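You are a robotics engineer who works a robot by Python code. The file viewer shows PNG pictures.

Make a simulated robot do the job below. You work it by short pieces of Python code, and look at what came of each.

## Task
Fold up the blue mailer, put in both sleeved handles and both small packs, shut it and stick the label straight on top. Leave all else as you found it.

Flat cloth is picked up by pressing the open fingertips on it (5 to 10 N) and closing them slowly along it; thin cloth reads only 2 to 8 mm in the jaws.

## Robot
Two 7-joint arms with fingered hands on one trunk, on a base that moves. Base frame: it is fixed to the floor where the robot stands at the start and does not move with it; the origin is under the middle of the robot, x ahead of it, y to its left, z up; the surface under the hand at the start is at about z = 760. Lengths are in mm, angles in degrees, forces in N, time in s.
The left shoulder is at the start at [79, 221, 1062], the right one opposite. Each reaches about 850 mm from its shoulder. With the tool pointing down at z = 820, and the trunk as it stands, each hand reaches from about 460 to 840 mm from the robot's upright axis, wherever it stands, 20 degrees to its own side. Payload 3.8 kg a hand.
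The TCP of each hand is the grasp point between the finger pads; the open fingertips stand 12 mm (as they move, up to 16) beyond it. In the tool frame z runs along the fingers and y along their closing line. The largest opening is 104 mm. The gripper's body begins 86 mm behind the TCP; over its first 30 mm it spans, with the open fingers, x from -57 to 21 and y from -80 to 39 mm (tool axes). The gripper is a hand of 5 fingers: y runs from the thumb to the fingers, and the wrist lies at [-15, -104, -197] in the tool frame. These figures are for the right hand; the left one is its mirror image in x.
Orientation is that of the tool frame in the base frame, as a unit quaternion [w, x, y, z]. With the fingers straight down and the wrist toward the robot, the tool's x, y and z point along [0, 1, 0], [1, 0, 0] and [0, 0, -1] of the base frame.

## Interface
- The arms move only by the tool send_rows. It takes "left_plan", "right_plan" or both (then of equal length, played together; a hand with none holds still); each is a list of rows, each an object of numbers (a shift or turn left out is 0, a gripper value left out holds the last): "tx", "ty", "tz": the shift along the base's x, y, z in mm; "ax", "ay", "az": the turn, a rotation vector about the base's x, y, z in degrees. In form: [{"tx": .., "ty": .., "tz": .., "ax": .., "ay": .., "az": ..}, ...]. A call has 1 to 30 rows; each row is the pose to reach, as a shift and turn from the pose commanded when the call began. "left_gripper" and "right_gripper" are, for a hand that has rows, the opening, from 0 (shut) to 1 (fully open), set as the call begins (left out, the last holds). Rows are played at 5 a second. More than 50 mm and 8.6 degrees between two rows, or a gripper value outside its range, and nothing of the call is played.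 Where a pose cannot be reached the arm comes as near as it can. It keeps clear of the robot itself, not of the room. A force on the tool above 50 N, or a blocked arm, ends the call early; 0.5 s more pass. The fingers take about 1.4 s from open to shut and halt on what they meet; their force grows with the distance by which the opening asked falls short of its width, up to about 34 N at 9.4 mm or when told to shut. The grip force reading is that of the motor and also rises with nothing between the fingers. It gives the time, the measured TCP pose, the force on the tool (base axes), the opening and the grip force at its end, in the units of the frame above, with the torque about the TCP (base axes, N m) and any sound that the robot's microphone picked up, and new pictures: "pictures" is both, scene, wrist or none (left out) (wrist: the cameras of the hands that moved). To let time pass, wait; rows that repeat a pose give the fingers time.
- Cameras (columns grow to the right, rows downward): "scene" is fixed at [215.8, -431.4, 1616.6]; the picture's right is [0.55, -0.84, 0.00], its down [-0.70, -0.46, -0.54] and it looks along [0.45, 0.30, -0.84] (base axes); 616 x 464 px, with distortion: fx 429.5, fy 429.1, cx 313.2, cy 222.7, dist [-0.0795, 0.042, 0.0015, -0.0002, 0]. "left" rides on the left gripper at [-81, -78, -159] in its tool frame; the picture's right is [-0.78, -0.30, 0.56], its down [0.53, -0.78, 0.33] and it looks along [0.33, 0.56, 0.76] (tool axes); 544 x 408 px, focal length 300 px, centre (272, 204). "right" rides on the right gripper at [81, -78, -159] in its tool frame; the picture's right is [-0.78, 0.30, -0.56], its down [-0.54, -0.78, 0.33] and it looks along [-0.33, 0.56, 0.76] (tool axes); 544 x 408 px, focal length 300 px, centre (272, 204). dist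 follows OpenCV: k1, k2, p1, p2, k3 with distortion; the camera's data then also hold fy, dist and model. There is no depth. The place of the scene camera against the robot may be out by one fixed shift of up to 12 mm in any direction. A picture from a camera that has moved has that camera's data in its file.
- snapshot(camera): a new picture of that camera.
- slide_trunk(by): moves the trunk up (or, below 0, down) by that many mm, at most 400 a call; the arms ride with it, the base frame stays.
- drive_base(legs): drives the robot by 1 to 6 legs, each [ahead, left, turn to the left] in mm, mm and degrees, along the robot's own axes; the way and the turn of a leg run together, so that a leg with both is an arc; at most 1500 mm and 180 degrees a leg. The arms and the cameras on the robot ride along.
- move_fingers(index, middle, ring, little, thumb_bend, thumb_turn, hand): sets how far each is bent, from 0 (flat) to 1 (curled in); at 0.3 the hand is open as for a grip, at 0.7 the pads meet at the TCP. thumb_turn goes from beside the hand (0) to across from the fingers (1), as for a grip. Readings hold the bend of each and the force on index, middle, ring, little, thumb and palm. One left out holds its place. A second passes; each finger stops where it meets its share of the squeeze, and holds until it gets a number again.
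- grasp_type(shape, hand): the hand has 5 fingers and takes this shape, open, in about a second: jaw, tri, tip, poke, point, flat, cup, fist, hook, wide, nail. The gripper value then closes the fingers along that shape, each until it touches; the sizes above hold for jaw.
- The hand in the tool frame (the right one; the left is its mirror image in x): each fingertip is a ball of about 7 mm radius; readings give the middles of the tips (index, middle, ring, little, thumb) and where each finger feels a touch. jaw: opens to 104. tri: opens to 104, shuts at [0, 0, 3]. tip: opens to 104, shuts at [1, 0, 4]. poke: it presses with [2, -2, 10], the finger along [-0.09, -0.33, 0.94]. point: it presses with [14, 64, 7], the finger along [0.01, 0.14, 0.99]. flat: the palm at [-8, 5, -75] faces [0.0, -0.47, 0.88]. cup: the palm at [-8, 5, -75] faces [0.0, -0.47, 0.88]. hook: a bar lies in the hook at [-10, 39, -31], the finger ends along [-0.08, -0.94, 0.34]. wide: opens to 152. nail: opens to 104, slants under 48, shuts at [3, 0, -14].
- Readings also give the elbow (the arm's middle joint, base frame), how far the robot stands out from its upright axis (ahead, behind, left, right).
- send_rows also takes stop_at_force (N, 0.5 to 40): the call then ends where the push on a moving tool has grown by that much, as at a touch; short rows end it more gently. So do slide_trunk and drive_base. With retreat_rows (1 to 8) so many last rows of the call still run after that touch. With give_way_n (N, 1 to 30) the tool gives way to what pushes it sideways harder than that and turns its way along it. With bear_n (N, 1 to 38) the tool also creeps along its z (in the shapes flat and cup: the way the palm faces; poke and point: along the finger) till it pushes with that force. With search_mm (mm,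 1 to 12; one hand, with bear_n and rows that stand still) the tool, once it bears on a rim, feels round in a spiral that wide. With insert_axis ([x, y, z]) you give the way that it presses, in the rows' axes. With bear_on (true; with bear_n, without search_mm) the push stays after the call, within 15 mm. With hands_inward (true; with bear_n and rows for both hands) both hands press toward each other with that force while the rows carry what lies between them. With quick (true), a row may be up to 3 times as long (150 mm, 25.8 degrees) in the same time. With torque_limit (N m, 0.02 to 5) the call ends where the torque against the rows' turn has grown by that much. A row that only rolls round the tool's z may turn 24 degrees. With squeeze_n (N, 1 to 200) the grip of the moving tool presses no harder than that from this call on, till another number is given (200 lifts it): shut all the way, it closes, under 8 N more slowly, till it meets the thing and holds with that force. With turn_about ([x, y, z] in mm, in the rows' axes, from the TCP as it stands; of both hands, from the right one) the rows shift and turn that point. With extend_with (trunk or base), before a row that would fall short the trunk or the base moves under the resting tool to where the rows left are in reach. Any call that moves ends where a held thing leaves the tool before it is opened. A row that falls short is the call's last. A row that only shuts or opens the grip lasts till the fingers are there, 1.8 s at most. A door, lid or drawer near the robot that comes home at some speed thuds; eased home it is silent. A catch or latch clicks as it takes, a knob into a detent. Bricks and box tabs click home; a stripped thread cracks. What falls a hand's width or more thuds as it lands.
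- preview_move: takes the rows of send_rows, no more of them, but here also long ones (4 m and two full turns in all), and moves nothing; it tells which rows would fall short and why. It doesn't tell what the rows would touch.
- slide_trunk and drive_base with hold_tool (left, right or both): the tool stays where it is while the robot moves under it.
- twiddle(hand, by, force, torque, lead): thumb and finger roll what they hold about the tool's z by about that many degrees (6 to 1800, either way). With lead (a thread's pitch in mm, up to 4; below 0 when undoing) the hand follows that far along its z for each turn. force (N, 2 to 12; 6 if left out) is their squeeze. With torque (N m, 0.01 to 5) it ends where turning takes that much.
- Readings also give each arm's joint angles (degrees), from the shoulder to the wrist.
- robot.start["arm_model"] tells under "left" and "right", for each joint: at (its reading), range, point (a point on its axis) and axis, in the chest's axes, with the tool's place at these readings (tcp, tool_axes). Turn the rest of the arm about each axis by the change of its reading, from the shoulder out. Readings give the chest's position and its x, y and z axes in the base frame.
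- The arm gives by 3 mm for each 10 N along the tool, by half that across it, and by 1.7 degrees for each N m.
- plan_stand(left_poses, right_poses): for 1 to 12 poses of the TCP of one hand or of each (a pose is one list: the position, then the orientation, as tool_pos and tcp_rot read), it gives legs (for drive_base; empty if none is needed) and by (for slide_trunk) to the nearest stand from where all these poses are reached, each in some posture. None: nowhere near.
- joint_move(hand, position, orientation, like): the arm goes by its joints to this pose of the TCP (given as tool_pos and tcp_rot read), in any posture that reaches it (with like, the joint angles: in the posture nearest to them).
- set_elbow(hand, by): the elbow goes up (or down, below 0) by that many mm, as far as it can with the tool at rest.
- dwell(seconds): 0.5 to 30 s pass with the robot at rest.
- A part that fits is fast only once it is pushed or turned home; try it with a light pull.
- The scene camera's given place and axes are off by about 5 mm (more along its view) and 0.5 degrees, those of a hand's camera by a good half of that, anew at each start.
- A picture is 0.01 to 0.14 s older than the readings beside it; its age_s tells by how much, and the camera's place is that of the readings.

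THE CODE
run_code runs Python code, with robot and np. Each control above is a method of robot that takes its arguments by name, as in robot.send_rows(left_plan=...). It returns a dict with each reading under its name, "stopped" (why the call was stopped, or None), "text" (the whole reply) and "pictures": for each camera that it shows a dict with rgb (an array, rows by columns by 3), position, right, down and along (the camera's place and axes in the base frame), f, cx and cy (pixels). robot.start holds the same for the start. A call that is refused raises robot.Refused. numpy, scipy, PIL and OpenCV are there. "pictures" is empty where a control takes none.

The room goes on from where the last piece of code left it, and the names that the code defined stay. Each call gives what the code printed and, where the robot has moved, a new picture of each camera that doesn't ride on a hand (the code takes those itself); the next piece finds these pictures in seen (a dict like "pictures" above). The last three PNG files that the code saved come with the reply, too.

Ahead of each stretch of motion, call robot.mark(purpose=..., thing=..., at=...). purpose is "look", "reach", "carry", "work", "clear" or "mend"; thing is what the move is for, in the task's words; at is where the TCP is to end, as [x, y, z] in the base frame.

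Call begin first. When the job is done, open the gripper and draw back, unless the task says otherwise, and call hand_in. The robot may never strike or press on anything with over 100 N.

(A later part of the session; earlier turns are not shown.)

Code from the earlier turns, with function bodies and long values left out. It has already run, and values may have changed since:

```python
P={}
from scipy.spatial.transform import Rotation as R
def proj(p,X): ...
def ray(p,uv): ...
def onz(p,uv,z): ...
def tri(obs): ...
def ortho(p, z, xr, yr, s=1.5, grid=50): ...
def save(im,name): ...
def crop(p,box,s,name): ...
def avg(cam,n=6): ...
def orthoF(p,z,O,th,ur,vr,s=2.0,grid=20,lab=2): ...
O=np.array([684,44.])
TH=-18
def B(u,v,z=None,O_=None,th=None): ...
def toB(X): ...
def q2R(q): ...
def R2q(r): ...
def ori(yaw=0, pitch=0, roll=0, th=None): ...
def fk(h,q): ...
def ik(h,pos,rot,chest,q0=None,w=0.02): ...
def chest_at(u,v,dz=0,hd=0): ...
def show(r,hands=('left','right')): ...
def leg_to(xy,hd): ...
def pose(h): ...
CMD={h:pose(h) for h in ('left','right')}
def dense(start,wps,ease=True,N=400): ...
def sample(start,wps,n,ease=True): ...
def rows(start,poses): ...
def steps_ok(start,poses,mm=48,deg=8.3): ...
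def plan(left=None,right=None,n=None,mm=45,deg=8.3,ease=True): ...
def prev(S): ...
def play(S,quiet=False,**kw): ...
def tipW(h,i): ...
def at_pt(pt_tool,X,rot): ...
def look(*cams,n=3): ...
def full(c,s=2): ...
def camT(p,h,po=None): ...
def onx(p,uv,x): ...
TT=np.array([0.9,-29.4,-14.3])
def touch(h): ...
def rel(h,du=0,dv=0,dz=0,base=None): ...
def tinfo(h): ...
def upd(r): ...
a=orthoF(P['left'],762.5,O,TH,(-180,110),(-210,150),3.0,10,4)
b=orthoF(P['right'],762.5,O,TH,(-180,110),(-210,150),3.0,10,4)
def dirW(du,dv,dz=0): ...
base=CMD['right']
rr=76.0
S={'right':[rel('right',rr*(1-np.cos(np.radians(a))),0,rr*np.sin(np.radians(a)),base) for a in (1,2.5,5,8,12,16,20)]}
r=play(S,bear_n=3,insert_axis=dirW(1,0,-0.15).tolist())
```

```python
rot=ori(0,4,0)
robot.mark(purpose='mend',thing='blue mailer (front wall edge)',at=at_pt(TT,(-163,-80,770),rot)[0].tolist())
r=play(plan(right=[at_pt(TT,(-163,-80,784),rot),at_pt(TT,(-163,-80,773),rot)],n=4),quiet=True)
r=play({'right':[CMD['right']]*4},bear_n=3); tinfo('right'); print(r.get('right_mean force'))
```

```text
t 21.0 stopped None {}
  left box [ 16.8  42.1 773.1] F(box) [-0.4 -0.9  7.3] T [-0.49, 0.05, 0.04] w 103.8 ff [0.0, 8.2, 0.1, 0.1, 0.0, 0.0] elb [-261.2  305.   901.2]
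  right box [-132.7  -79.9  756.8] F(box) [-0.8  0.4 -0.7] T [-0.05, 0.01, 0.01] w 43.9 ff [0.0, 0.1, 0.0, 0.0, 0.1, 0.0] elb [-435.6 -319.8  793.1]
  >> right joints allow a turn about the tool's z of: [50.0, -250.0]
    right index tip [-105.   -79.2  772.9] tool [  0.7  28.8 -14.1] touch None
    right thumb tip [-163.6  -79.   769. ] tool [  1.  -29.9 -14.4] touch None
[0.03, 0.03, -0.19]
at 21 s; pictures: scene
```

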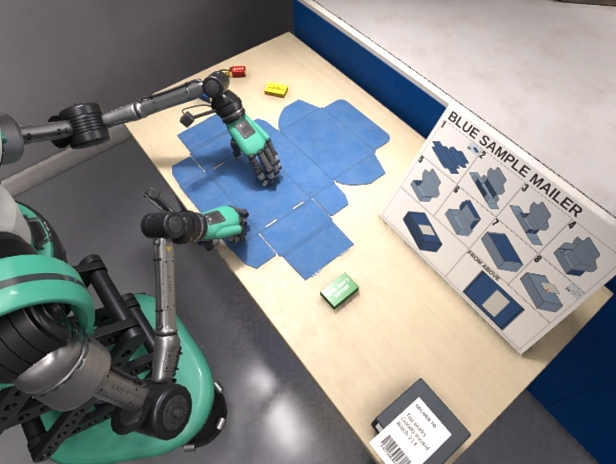

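```python
r=play({'right':[CMD['right']]*4},bear_n=3); tinfo('right'); print(r.get('right_mean force'))
```

```text
t 22.2 stopped None {}
  left box [ 14.8  42.5 772.9] F(box) [-0.2  0.3  9.8] T [-0.59, 0.05, -0.02] w 103.8 ff [0.0, 8.8, 0.0, 0.0, 0.1, 0.0] elb [-261.2  305.   901.2]
  right box [-133.2  -80.3  755.3] F(box) [-0.8 -0.1  4.2] T [0.02, 0.11, 0.01] w 43.9 ff [0.4, 0.0, 0.0, 0.0, 3.4, 0.0] elb [-437.7 -319.3  793.6]
  >> right joints allow a turn about the tool's z of: [60.0, -250.0]
    right index tip [-105.5  -79.6  771.4] tool [  0.7  28.8 -14.1] touch (array([-108.3,  -75.6,  762.7]), 'rel', array([-2.8,  4. , -8.7]))
    right thumb tip [-164.1  -79.4  767.5] tool [  1.  -29.9 -14.4] touch (array([-166.1,  -81.7,  760.5]), 'rel', array([-2. , -2.3, -7. ]))
[-0.26, 0.55, 2.31]
at 22 s; pictures: scene
```

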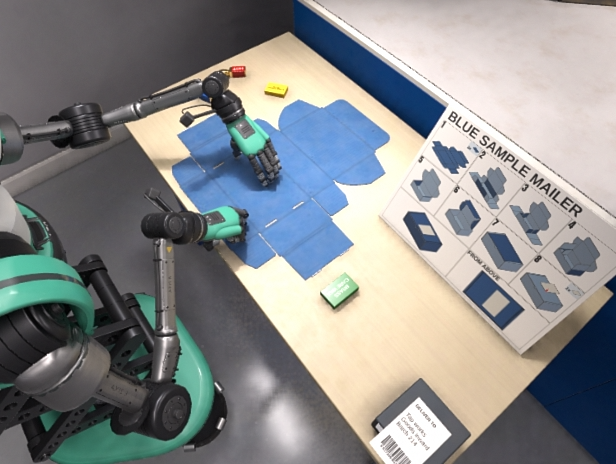

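```python
for i in range(5):
    r=robot.snapshot(camera='right'); print([k for k in r.keys()] if i==0 else '', r.get('right_touch'), r.get('right_tool_pos'), r.get('right_force'), r.get('right_fingertips'))
look('right','left',n=5); crop(P['right'],(200,170,340,390),6,'r.png'); crop(P['left'],(270,0,470,100),6,'l.png')
```

```text
['stopped', 'text', 'taken', 'pictures'] None None None None
 None None None None
 None None None None
 None None None None
 None None None None
at 22 s; pictures: r.png, l.png
```

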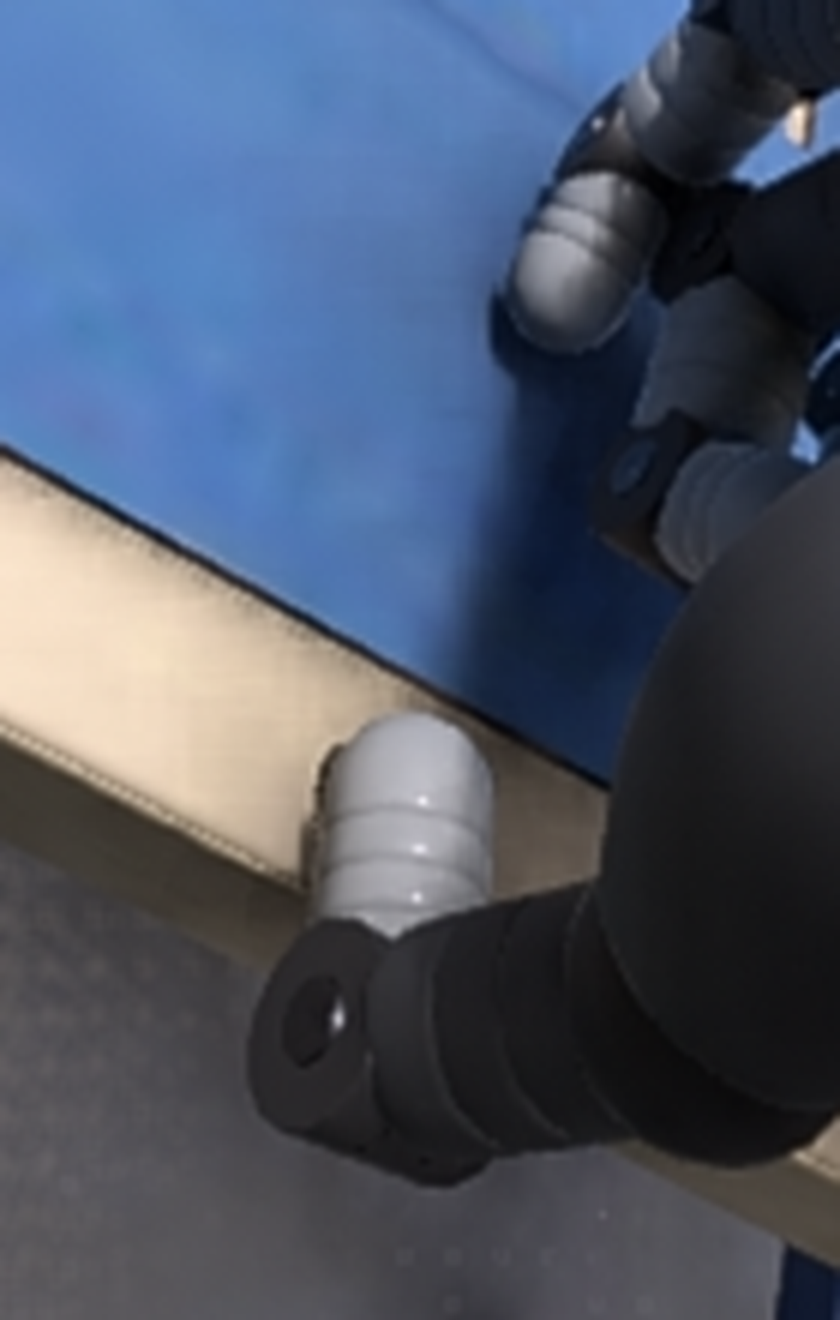

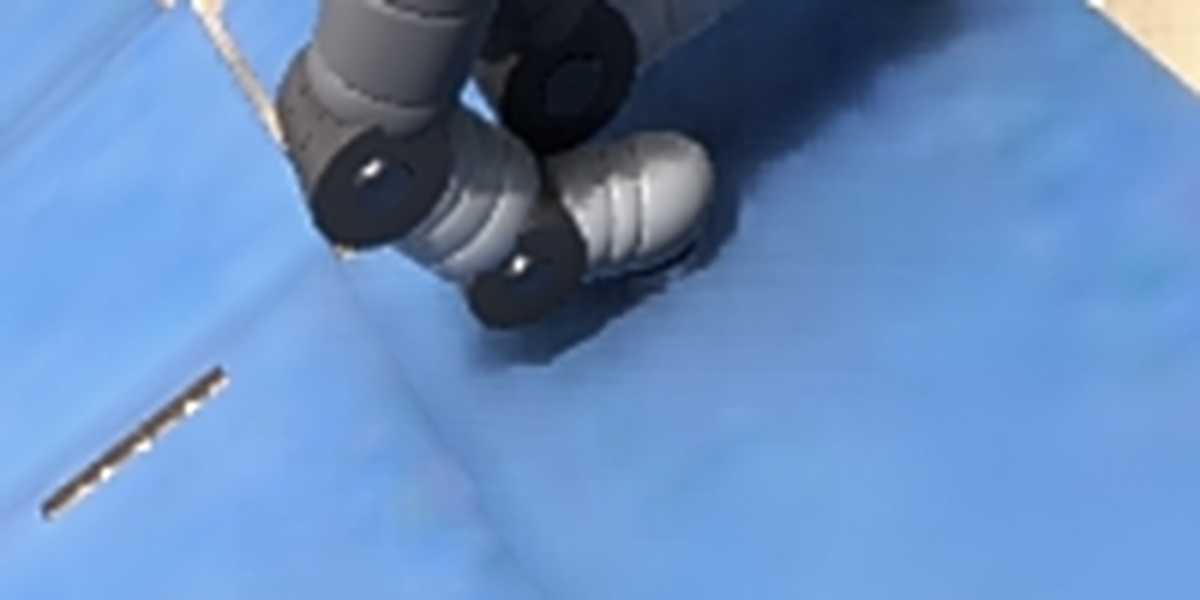

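```python
for i in range(3):
    r=upd(robot.dwell(seconds=0.5)); print(r.get('right_touch'), r.get('left_touch'), r.get('right_tool_pos'), r.get('right_mean force'), r['right_fingertips'][4],r['right_finger forces'])
```

```text
[None, None, None, None, [-2.3, -31.4, -7.2]] [None, [8.0, 62.2, 12.0], None, None, None] [532.8, 9.0, 755.3] [0.32, 1.01, 3.93] [1.0, -29.9, -14.4] [0.2, 0.1, 0.0, 0.0, 3.8, 0.0]
[None, None, None, None, [-2.4, -30.7, -6.7]] [None, [8.0, 61.8, 10.7], None, None, None] [532.8, 9.0, 755.6] [0.55, 0.98, 4.45] [1.0, -29.9, -14.4] [0.0, 0.1, 0.1, 0.0, 5.0, 0.1]
[None, None, None, None, [-1.2, -30.2, -6.3]] [None, [7.8, 61.9, 11.1], None, None, None] [532.9, 9.0, 755.6] [0.43, 1.31, 4.88] [1.0, -29.9, -14.4] [0.0, 0.1, 0.1, 0.0, 3.8, 0.1]
at 24 s; pictures: scene
```

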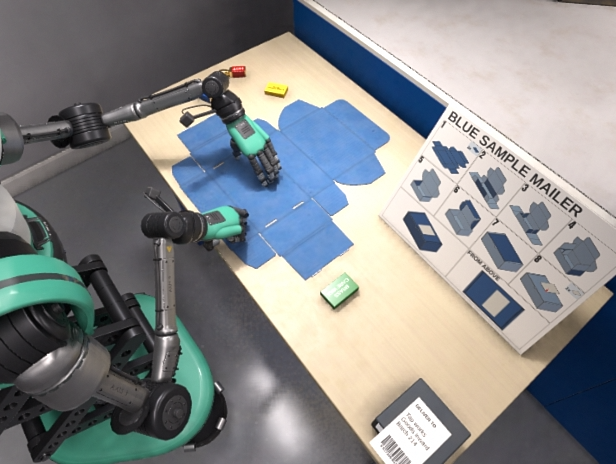

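```python
CMD['right']=pose('right')
robot.mark(purpose='work',thing='blue mailer (get under the front wall)',at=rel('right',9,0,0)[0].tolist())
S=plan(right=[rel('right',9,0,0)],n=6,ease=False); S['right']+=[S['right'][-1]]*1
r=play(S,bear_n=3); tinfo('right'); print(r.get('right_mean force'))
look('right',n=5); crop(P['right'],(80,170,340,390),5,'r.png')
```

```text
t 25.3 stopped None {}
  left box [ 14.6  42.6 773.1] F(box) [1.3 0.1 8.2] T [-0.54, 0.03, 0.09] w 103.8 ff [0.1, 8.5, 0.0, 0.1, 0.0, 0.1] elb [-261.2  305.   901.2]
  right box [-125.4  -79.4  755.7] F(box) [-2.4  0.2  1.7] T [0.02, 0.08, 0.03] w 44.0 ff [0.1, 0.0, 0.0, 0.0, 3.7, 0.0] elb [-431.9 -314.4  792.5]
  >> right joints allow a turn about the tool's z of: [60.0, -250.0]
    right index tip [-97.6 -78.8 771.8] tool [  0.7  28.8 -14.1] touch None
    right thumb tip [-157.2  -79.4  767.9] tool [  0.1 -30.9 -14.4] touch (array([-154.1,  -79.9,  761.9]), 'rel', array([ 3.1, -0.5, -6. ]))
None
at 25 s; pictures: scene, r.png
```

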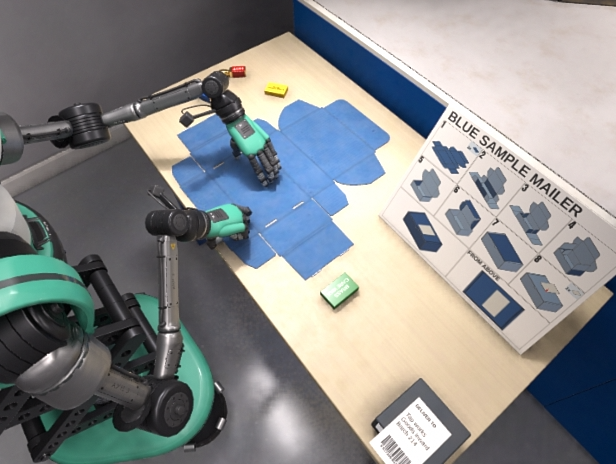

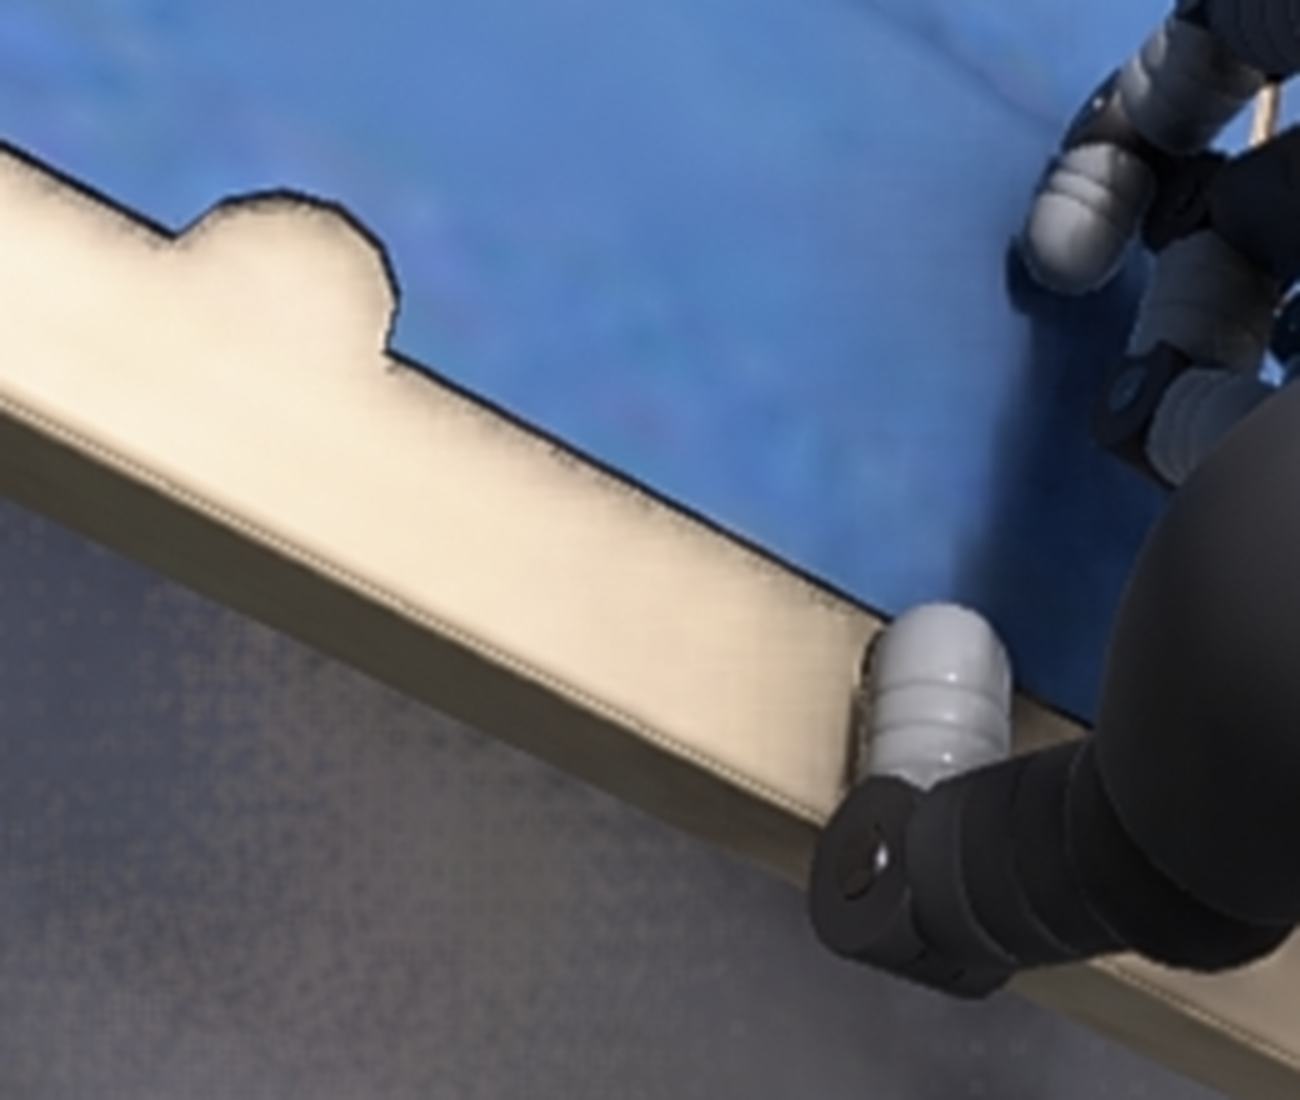

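```python
base=CMD['right']
S={'right':[rel('right',a,0,b,base) for a,b in ((0.8,0),(1.5,0.3),(1.7,1.5),(1.8,3),(2.0,4.5),(2.2,6),(2.2,6),(2.2,6))]}
robot.mark(purpose='work',thing='blue mailer (fold the front wall up)',at=S['right'][-1][0].tolist())
r=play(S); tinfo('right'); print(r.get('right_mean force'))
look('right',n=5); crop(P['right'],(80,170,340,390),5,'r.png')
```

```text
t 27.0 stopped None {}
  left box [ 14.7  42.6 773. ] F(box) [ 1.3 -0.   8.8] T [-0.54, 0.06, 0.09] w 103.8 ff [0.0, 8.6, 0.0, 0.0, 0.0, 0.0] elb [-261.2  305.   901.2]
  right box [-123.7  -80.4  759. ] F(box) [-4.5 -0.8 -0.5] T [-0.02, -0.03, 0.01] w 44.5 ff [0.1, 0.0, 0.0, 0.0, 2.8, 0.0] elb [-429.1 -318.   794.7]
  >> right joints allow a turn about the tool's z of: [60.0, -250.0]
    right index tip [-96.  -79.7 775.1] tool [  0.7  28.8 -14.1] touch None
    right thumb tip [-154.4  -79.5  771.9] tool [  0.9 -29.7 -15. ] touch (array([-149.1,  -82.4,  763.4]), 'rel', array([ 5.3, -2.9, -8.5]))
[-3.03, 0.5, -0.89]
at 27 s; pictures: scene, r.png
```

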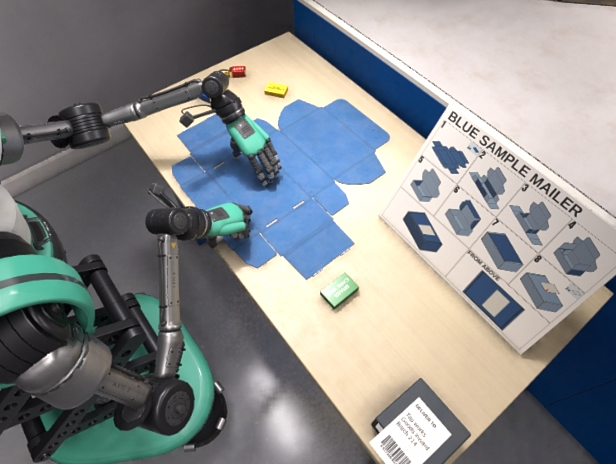

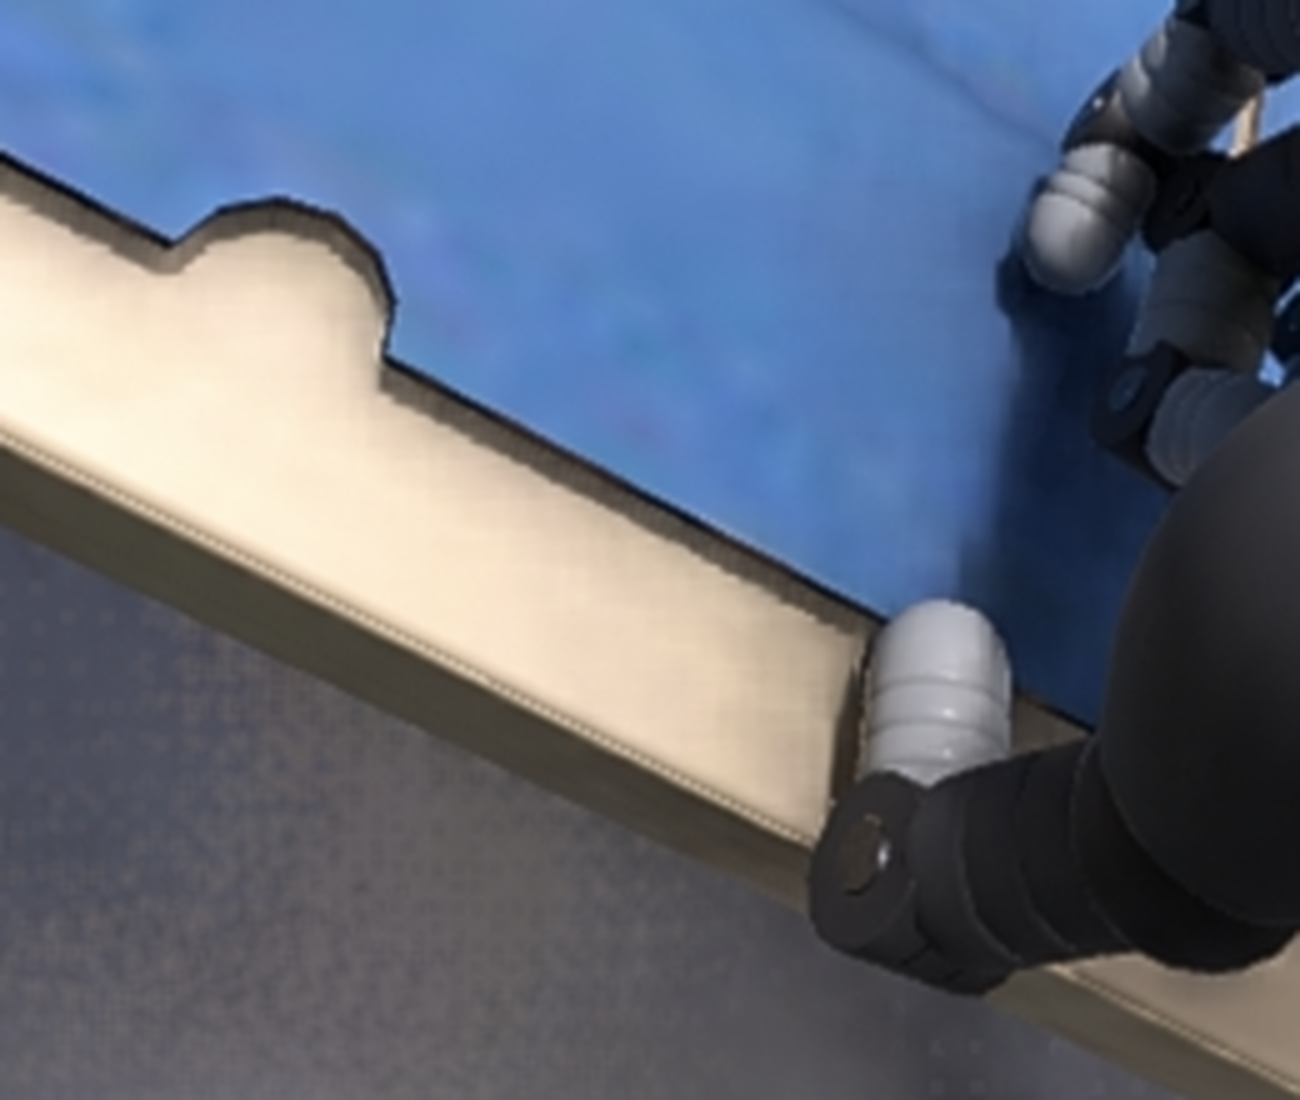

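```python
CMD['left']=pose('left')
r=play({'left':[CMD['left']]*3},bear_n=15,bear_on=True,quiet=True)
def arc(a0,angs,rr,base,sg=1):
    f=lambda a:(rr*(1-np.cos(np.radians(a))),rr*np.sin(np.radians(a)))
    return [rel('right',f(a)[0]-f(a0)[0],0,f(a)[1]-f(a0)[1],base) for a in angs]
S={'right':arc(2.3,(2.3,2.3,4,6,8,10,12,14,14,14),76.5,CMD['right'])}
robot.mark(purpose='work',thing='blue mailer (fold the front wall up)',at=S['right'][-1][0].tolist())
r=play(S,bear_n=5,insert_axis=dirW(1,0,-0.15).tolist()); tinfo('right'); print(r.get('right_mean force'))
look('right',n=5); crop(P['right'],(80,170,340,390),5,'r.png')
```

```text
t 30.4 stopped None {}
  left box [ 15.7  42.4 773.8] F(box) [ 0.2  1.9 16.1] T [-0.89, 0.06, 0.07] w 103.6 ff [0.1, 15.1, 0.0, 0.0, 0.4, 0.0] elb [-262.7  305.7  898.6]
  right box [-116.   -81.2  776.3] F(box) [-0.2 -0.1 -0.3] T [0.0, -0.03, 0.01] w 44.4 ff [0.0, 0.0, 0.0, 0.0, 0.1, 0.0] elb [-415.3 -312.2  793.3]
  >> right joints allow a turn about the tool's z of: [50.0, -250.0]
    right index tip [-88.3 -80.5 792.5] tool [  0.7  28.8 -14.1] touch None
    right thumb tip [-146.7  -80.4  789.1] tool [  0.9 -29.7 -15. ] touch None
[0.12, 0.42, -0.08]
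at 30 s; pictures: scene, r.png
```

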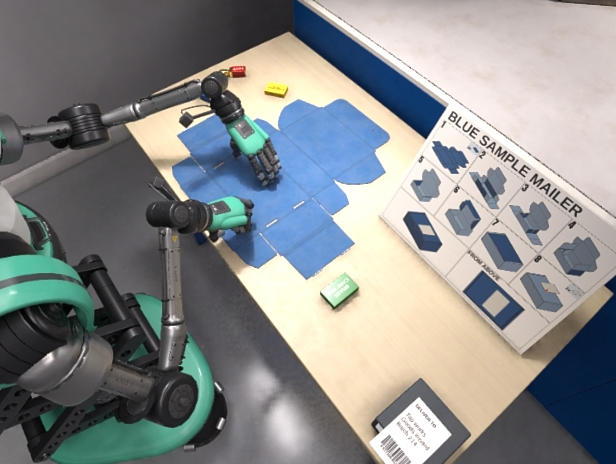

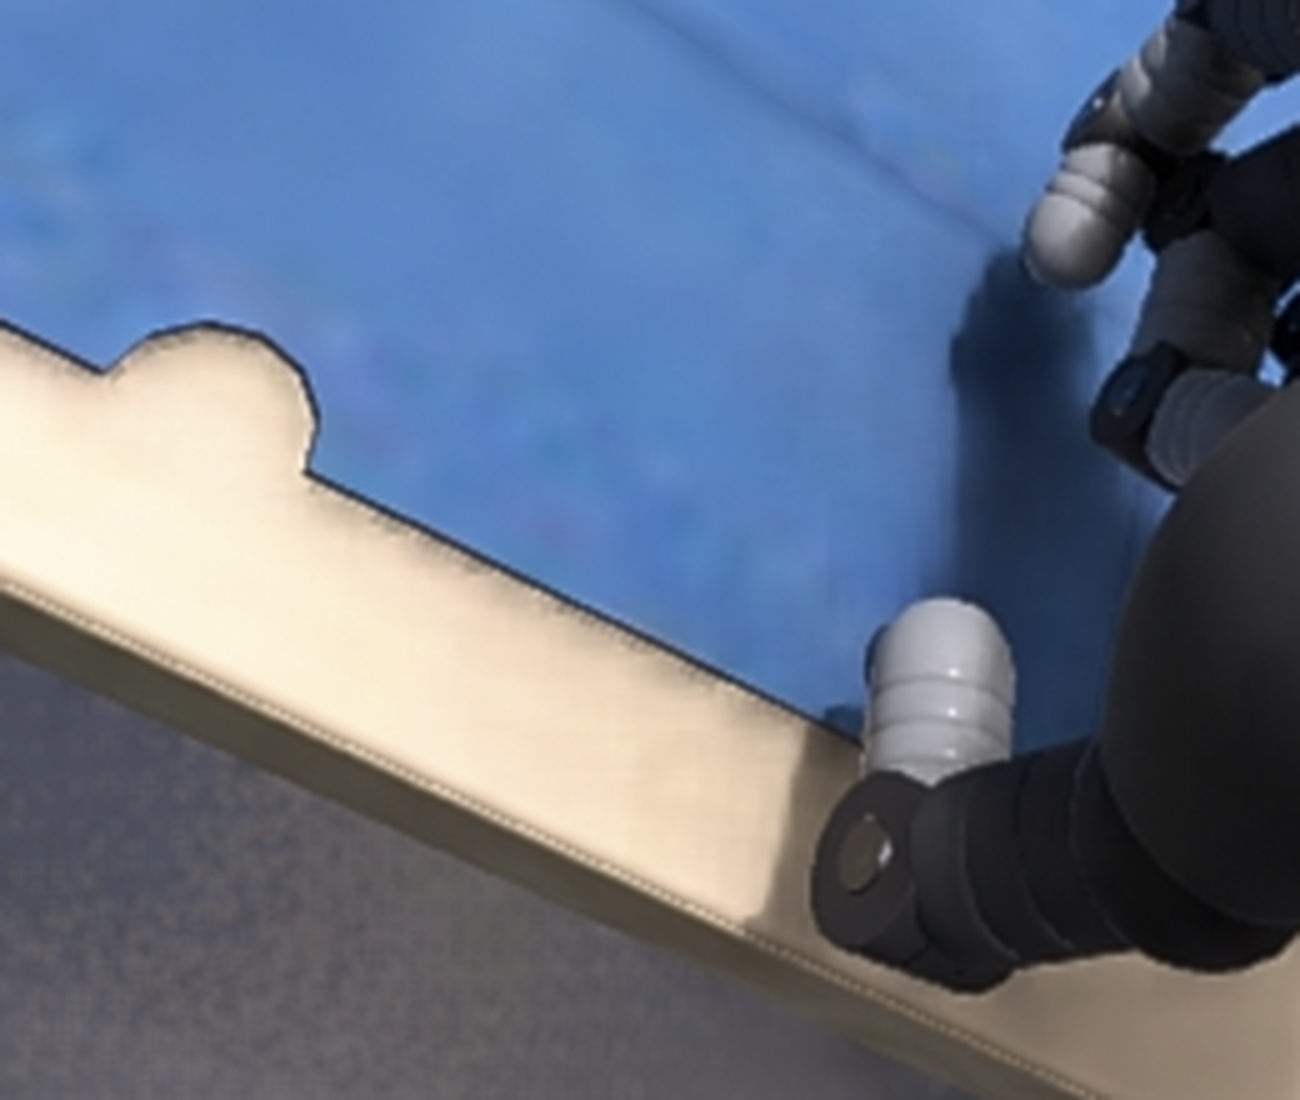

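```python
robot.mark(purpose='work',thing='blue mailer (slide its front wall over the table edge)',at=(pose('left')[0]+dirW(-50,0)).tolist())
r=upd(robot.drive_base(legs=[[-50,0,0]])); show(r); print(toB(r['robot x, y, heading'][:2]),r['robot x, y, heading'][2],r.get('left_still pressing with'))
CMD={h:pose(h) for h in CMD}
look('left','right')
a=orthoF(P['left'],762.5,O,TH,(-230,60),(-210,150),2.0,10,4);b=orthoF(P['right'],762.5,O,TH,(-230,60),(-210,150),2.0,10,4)
save(np.hstack([a,b]),'a.png')
```

```text
t 32.0 stopped None {}
  left box [-34.5  41.1 773.5] F(box) [-0.2 -0.6 15.5] T [-0.93, 0.11, -0.09] w 97.8 ff [0.0, 14.6, 0.0, 0.0, 0.3, 0.0] elb [-312.9  302.5  898.2]
  right box [-165.7  -80.   775.4] F(box) [-0.6  0.9  0.4] T [0.0, 0.02, 0.0] w 44.4 ff [0.0, 0.1, 0.0, 0.1, 0.1, 0.0] elb [-464.7 -309.   795. ]
[-617.9    5.1] -17.8 None
at 32 s; pictures: scene, a.png
```

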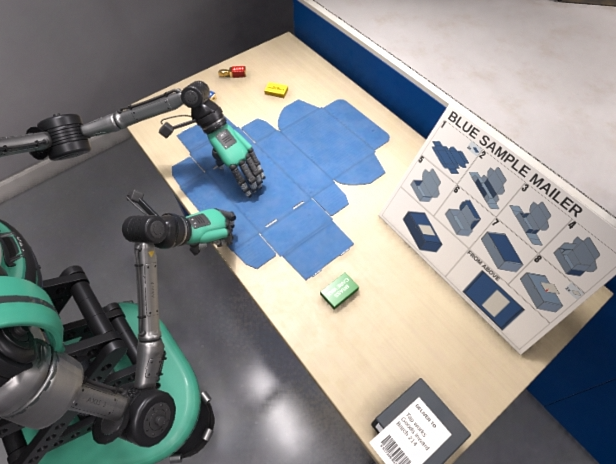

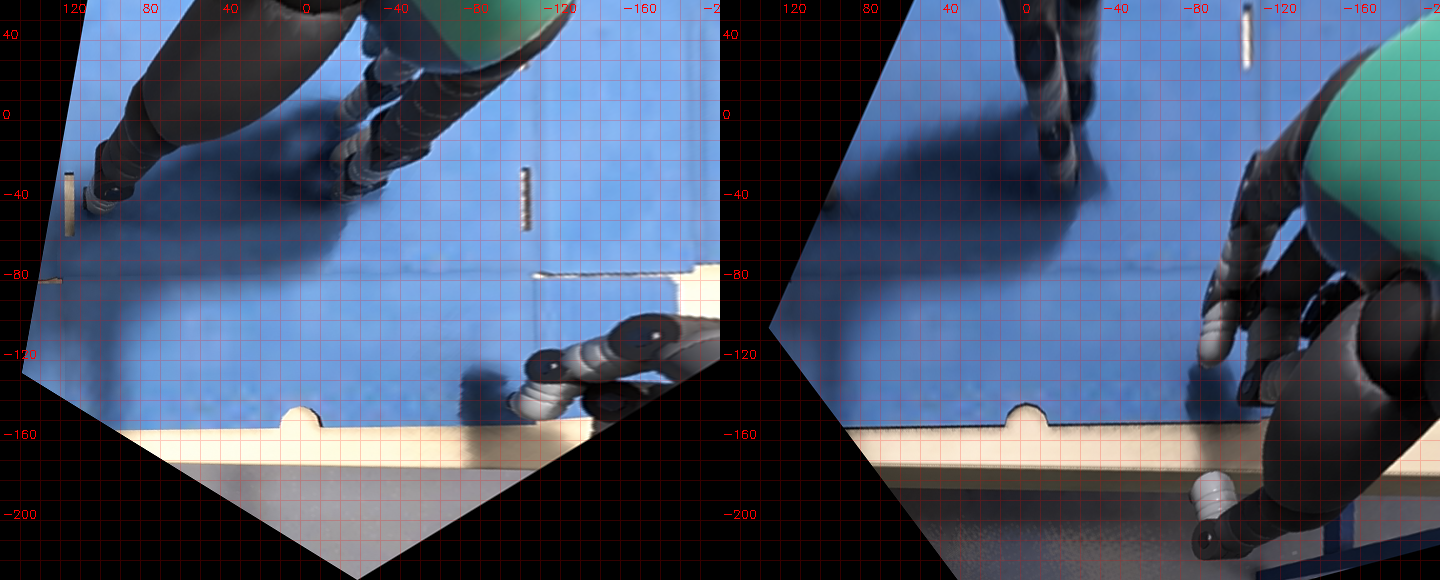

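```python
robot.mark(purpose='mend',thing='blue mailer (hold it by the pads)',at=B(15,20,760).tolist())
r=upd(robot.grasp_type(shape='wide',hand='left')); show(r); print(r['left_fingertips'],r['left_bend']); tinfo('left')
CMD={h:pose(h) for h in CMD}
look('left','right'); full('left'); full('right')
```

```text
t 33.2 stopped None {}
  left box [-33.   40.7 772.7] F(box) [1.1 0.1 0.2] T [-0.02, -0.01, 0.02] w 150.7 ff [0.0, 0.0, 0.0, 0.1, 0.0, 0.1] elb [-312.9  302.5  898.2]
  right box [-163.9  -78.5  774.8] F(box) [ 0.2 -1.8 -0.7] T [0.02, -0.02, -0.01] w 44.4 ff [0.0, 0.0, 0.1, 0.0, 0.1, 0.1] elb [-466.3 -310.9  793.2]
[[-5.6, 82.2, -13.7], [11.5, 80.1, -11.0], [27.8, 81.2, -15.7], [44.8, 76.4, -36.4], [0.0, -83.7, -13.7]] [0.15, 0.18, 0.14, 0.01, 0.0, 1.0]
    left index tip [-31.6 -41.4 788. ] tool [ -5.6  82.2 -13.7] touch None
    left thumb tip [-40.5 124.3 784.7] tool [  0.  -83.7 -13.7] touch None
at 33 s; pictures: scene, left.png, right.png
```

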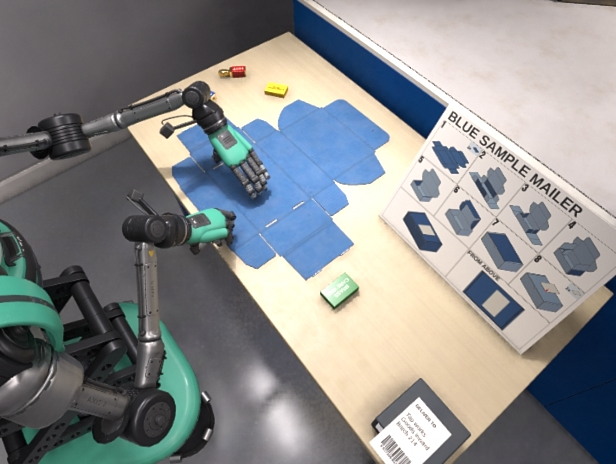

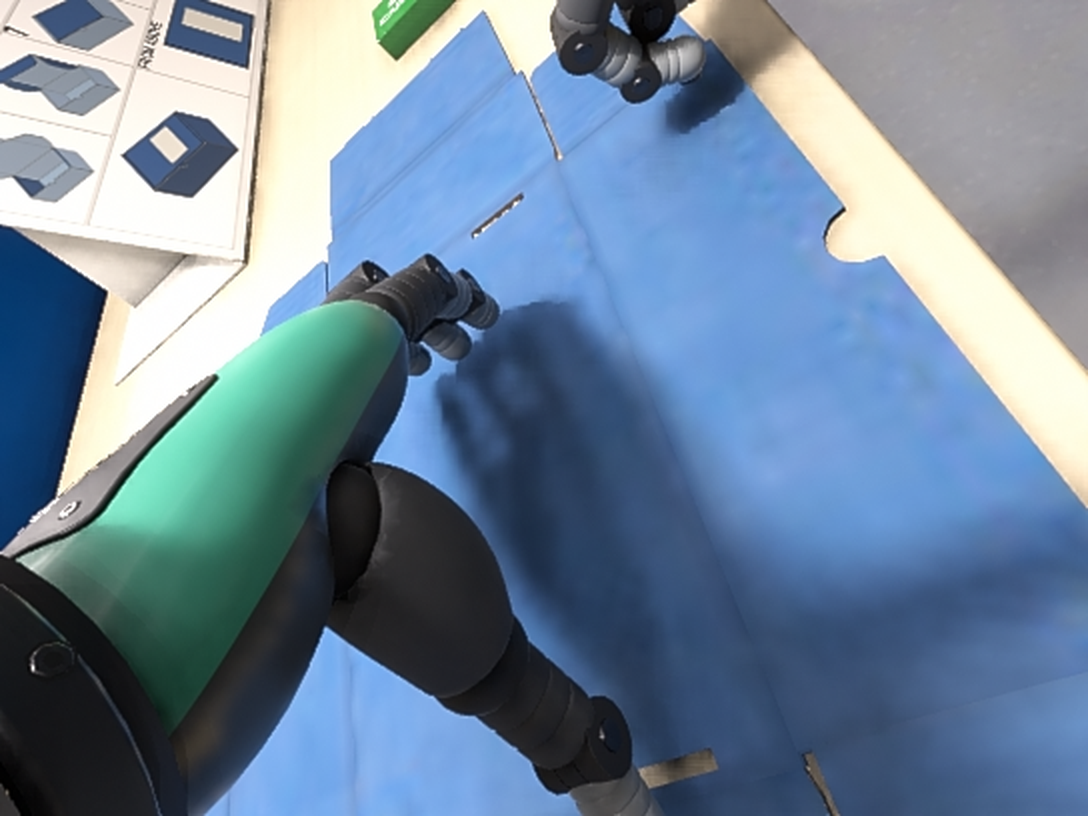

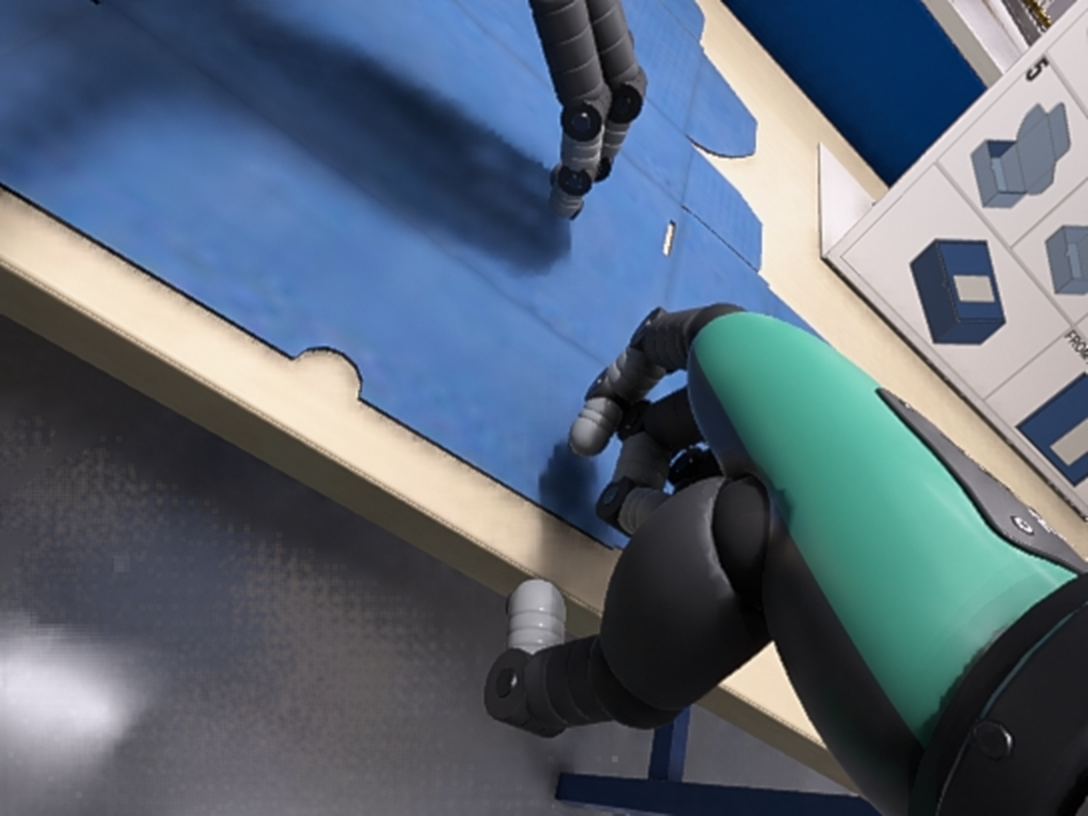

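```python
LT=np.array([0,-83.7,-13.7]); rotL=ori(-60,4,0); rotR=ori(0,30,0)
Lw=at_pt(LT,(12,60,773),rotL); Rw=at_pt(TT,(-191,-62,749),rotR)
S=plan(left=[at_pt(LT,(0,75,786),ori(-66,3,0)),Lw],right=[at_pt(TT,(-196,-70,775),ori(0,22,0)),Rw],mm=25)
r=prev(S)
if 'every row is in reach' in r['text']:
    robot.mark(purpose='reach',thing='blue mailer',at=Lw[0].tolist())
    r=play(S); print(r['right_joint angles'])
    r=play({'left':[CMD['left']]*3},bear_n=12,bear_on=True); tinfo('left'); tinfo('right')
```

```text
preview 6 rows: every row is in reach
left fingertips at the last pose, as now bent (base frame): [[742.0, -65.0, 784.0], [758.0, -60.0, 781.0], [775.0, -58.0, 786.0], [790.0, -48.0, 805.0], [713.0, 97.0, 773.0]]
right fingertips at the last pose, as now bent (base frame): [[531.0, 27.0, 778.0], [486.0, 31.0, 791.0], [474.0, 18.0, 796.0], [466.0, 9.0, 801.0], [482.0, 43.0, 749.0]]
t 35.0 stopped None {}
  left box [ 53.6 -13.1 764.2] F(box) [0.3 0.3 0.4] T [-0.01, -0.01, 0.03] w 152.0 ff [0.1, 0.1, 0.0, 0.1, 0.0, 0.1] elb [-286.5  240.6  918.6]
  right box [-157.5  -64.8  751.7] F(box) [ 0.5  0.3 -1.2] T [0.0, 0.0, -0.01] w 44.4 ff [0.0, 0.1, 0.0, 0.1, 0.0, 0.0] elb [-534.  -342.4  797.6]
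  >> left joints allow a turn about the tool's z of: [20.0, -120.0]
  >> right joints allow a turn about the tool's z of: [60.0, -320.0]
[11.9, 29.7, -46.1, 132.6, -36.0, -68.9, 58.7]
t 36.1 stopped None {}
  left box [ 55.5 -13.8 756.9] F(box) [0.3 0.3 8.8] T [0.77, 0.17, -0.04] w 152.0 ff [0.1, 0.0, 0.0, 0.1, 9.1, 0.1] elb [-285.7  238.1  923.8]
  right box [-158.   -64.6  751.7] F(box) [ 0.5  0.6 -0.6] T [-0.04, 0.01, -0.02] w 44.4 ff [0.1, 0.1, 0.1, 0.0, 0.0, 0.1] elb [-534.  -342.4  797.6]
  >> left joints allow a turn about the tool's z of: [20.0, -120.0]
    left index tip [ 90.9 -87.  776.8] tool [ -5.7  82.  -15.6] touch None
    left thumb tip [ 13.6  59.9 768.1] tool [  0.4 -84.1 -15.6] touch (array([ 13.3,  60.1, 763.6]), 'rel', array([-0.4,  0.2, -4.5]))
    right index tip [-140.   -64.   778.3] tool [  0.7  28.8 -14.1] touch None
    right thumb tip [-191.2  -63.6  749.9] tool [  0.9 -29.7 -15. ] touch None
at 36 s; pictures: scene
```

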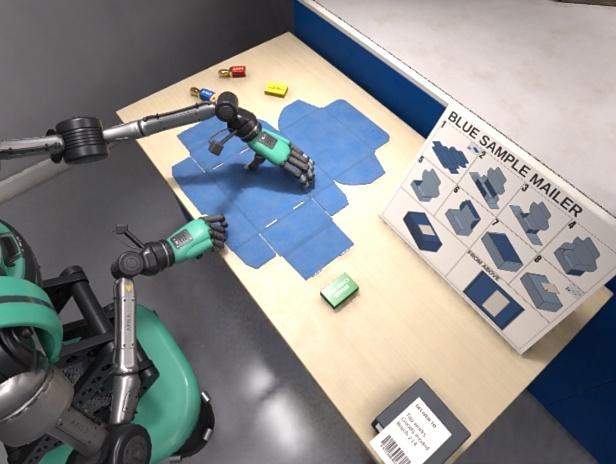

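```python
robot.mark(purpose='work',thing='blue mailer (slide its front wall over the table edge)',at=rel('left',-50,0,0)[0].tolist())
r=play(plan(left=[rel('left',-51,0,0)],n=7),bear_n=11,bear_on=True); tinfo('left'); tinfo('right')
look('left','right')
a=orthoF(P['left'],762.5,O,TH,(-230,60),(-210,150),2.0,10,4);b=orthoF(P['right'],762.5,O,TH,(-230,60),(-210,150),2.0,10,4)
save(np.hstack([a,b]),'a.png'); full('right')
```

```text
t 38.0 stopped None {}
  left box [  4.4 -12.9 756.1] F(box) [ 3.8 -0.7 11. ] T [0.98, 0.23, -0.3] w 152.0 ff [0.0, 0.0, 0.0, 0.1, 11.5, 0.0] elb [-310.4  272.7  888.6]
  right box [-158.1  -64.5  751.8] F(box) [-0.1 -0.3 -0.8] T [-0.01, 0.0, -0.03] w 44.4 ff [0.0, 0.0, 0.0, 0.1, 0.0, 0.0] elb [-534.  -342.4  797.6]
  >> left joints allow a turn about the tool's z of: [50.0, -140.0]
    left index tip [ 39.3 -86.3 775.6] tool [ -5.7  82.  -15.6] touch None
    left thumb tip [-38.5  61.2 767.9] tool [ -0.9 -84.9 -15.9] touch (array([-38.5,  61.1, 763.4]), 'rel', array([ 0.1, -0.1, -4.5]))
    right index tip [-140.1  -63.9  778.4] tool [  0.7  28.8 -14.1] touch None
    right thumb tip [-191.3  -63.6  750. ] tool [  0.9 -29.7 -15. ] touch None
at 38 s; pictures: scene, a.png, right.png
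```

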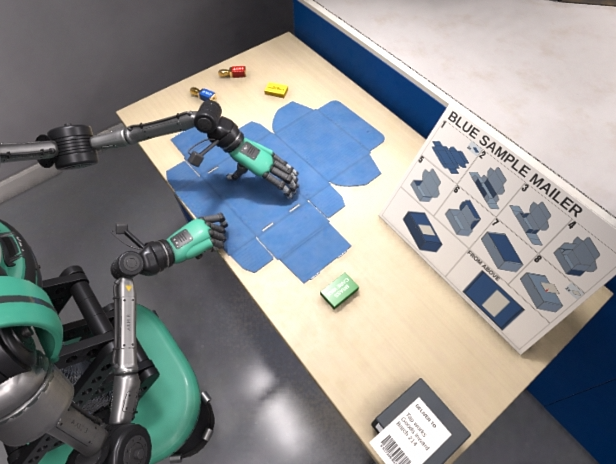

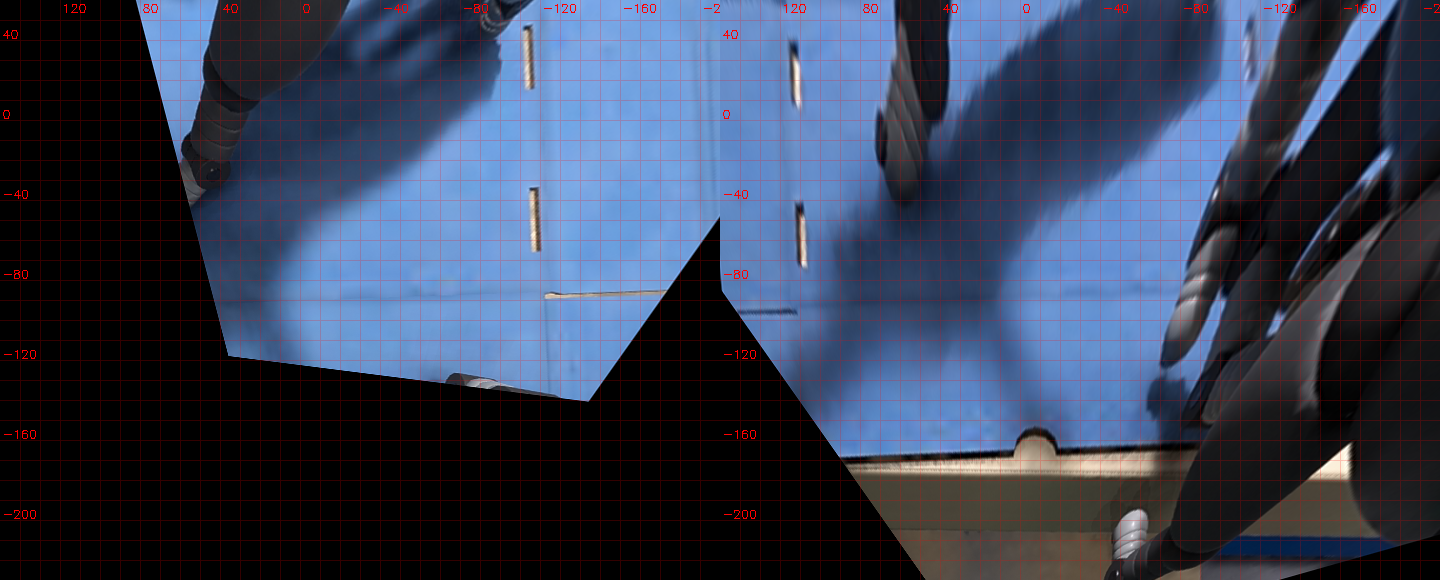

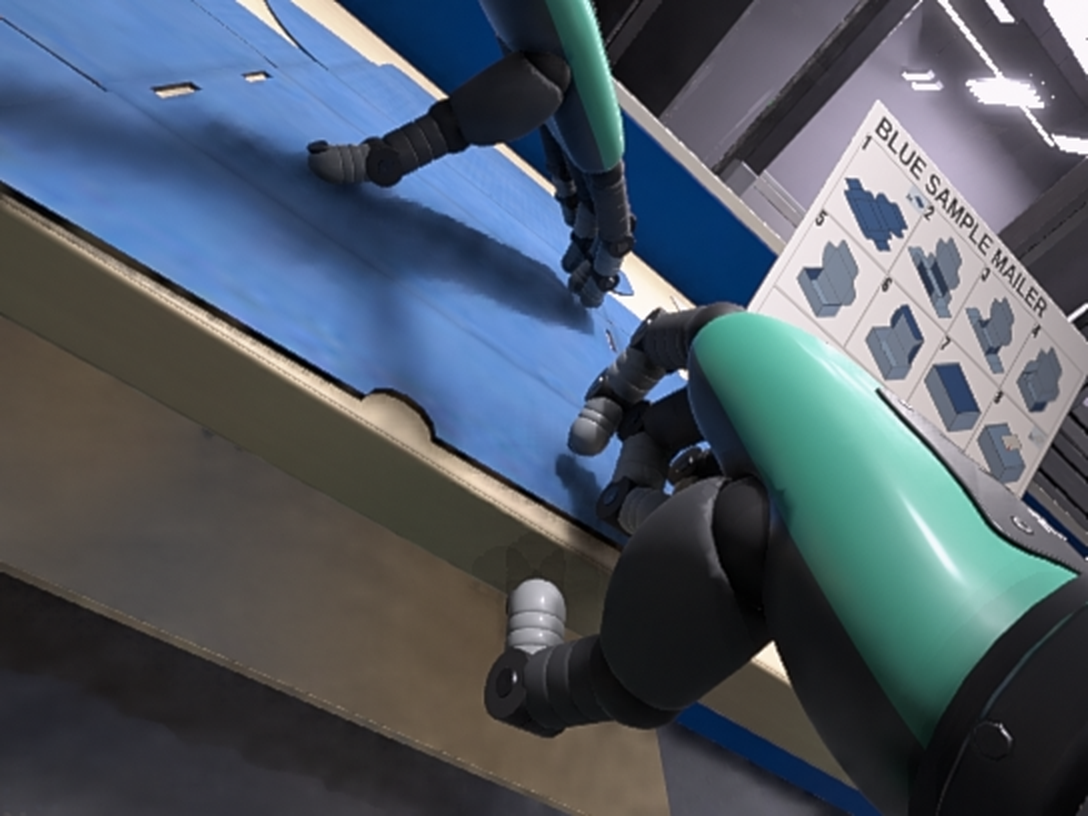

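```python
LM=np.array([11.5,80.1,-11.0]); RI=np.array([0.7,28.8,-14.1])
rotL=ori(-15,-6,0); rotR=ori(12,-6,0)
Lw=at_pt(LM,(88,225,772),rotL); Rw=at_pt(RI,(84,-222,773),rotR)
S=plan(left=[rel('left',3,8,22),at_pt(LM,(88,200,800),ori(-20,-4,0)),Lw],
       right=[at_pt(TT,(-192,-68,790),ori(0,26,0)),at_pt(RI,(55,-205,805),ori(10,0,0)),Rw],mm=42)
r=prev(S)
if 'every row is in reach' in r['text']:
    robot.mark(purpose='mend',thing='blue mailer (hook its far edges)',at=Rw[0].tolist())
    r=play(S)
    look('left','right')
    a=orthoF(P['left'],762.5,O,TH,(-120,160),(40,340),2.0,10,4);b=orthoF(P['right'],762.5,O,TH,(-120,160),(-360,-40),2.0,10,4)
    save(np.hstack([a,b]),'a.png'); print(tipW('left',1),tipW('left',4),tipW('right',0),tipW('right',4))
```

```text
preview 13 rows: every row is in reach
left fingertips at the last pose, as now bent (base frame): [[828.0, 215.0, 770.0], [838.0, 229.0, 768.0], [848.0, 242.0, 772.0], [854.0, 260.0, 793.0], [691.0, 309.0, 785.0]]
right fingertips at the last pose, as now bent (base frame): [[695.0, -194.0, 773.0], [666.0, -201.0, 809.0], [661.0, -217.0, 818.0], [660.0, -228.0, 825.0], [637.0, -188.0, 780.0]]
t 41.6 stopped None {}
  left box [  6.2 233.1 762.5] F(box) [-0.5  0.7  0.3] T [0.01, 0.01, 0.01] w 152.0 ff [0.0, 0.0, 0.1, 0.0, 0.0, 0.1] elb [-372.3  386.2  885.3]
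  right box [  55.1 -229.7  760.7] F(box) [0.2 0.1 0.8] T [0.01, 0.01, -0.02] w 44.4 ff [0.0, 0.0, 0.0, 0.1, 0.0, 0.1] elb [-335.7 -336.6  892.7]
  >> left joints allow a turn about the tool's z of: [90.0, -90.0]
  >> right joints allow a turn about the tool's z of: [100.0, -60.0]
[ 90.  222.2 768. ] [-74.4 254.3 785. ] [  84.5 -223.   771.7] [  27.5 -234.5  778.8]
at 42 s; pictures: scene, a.png
```

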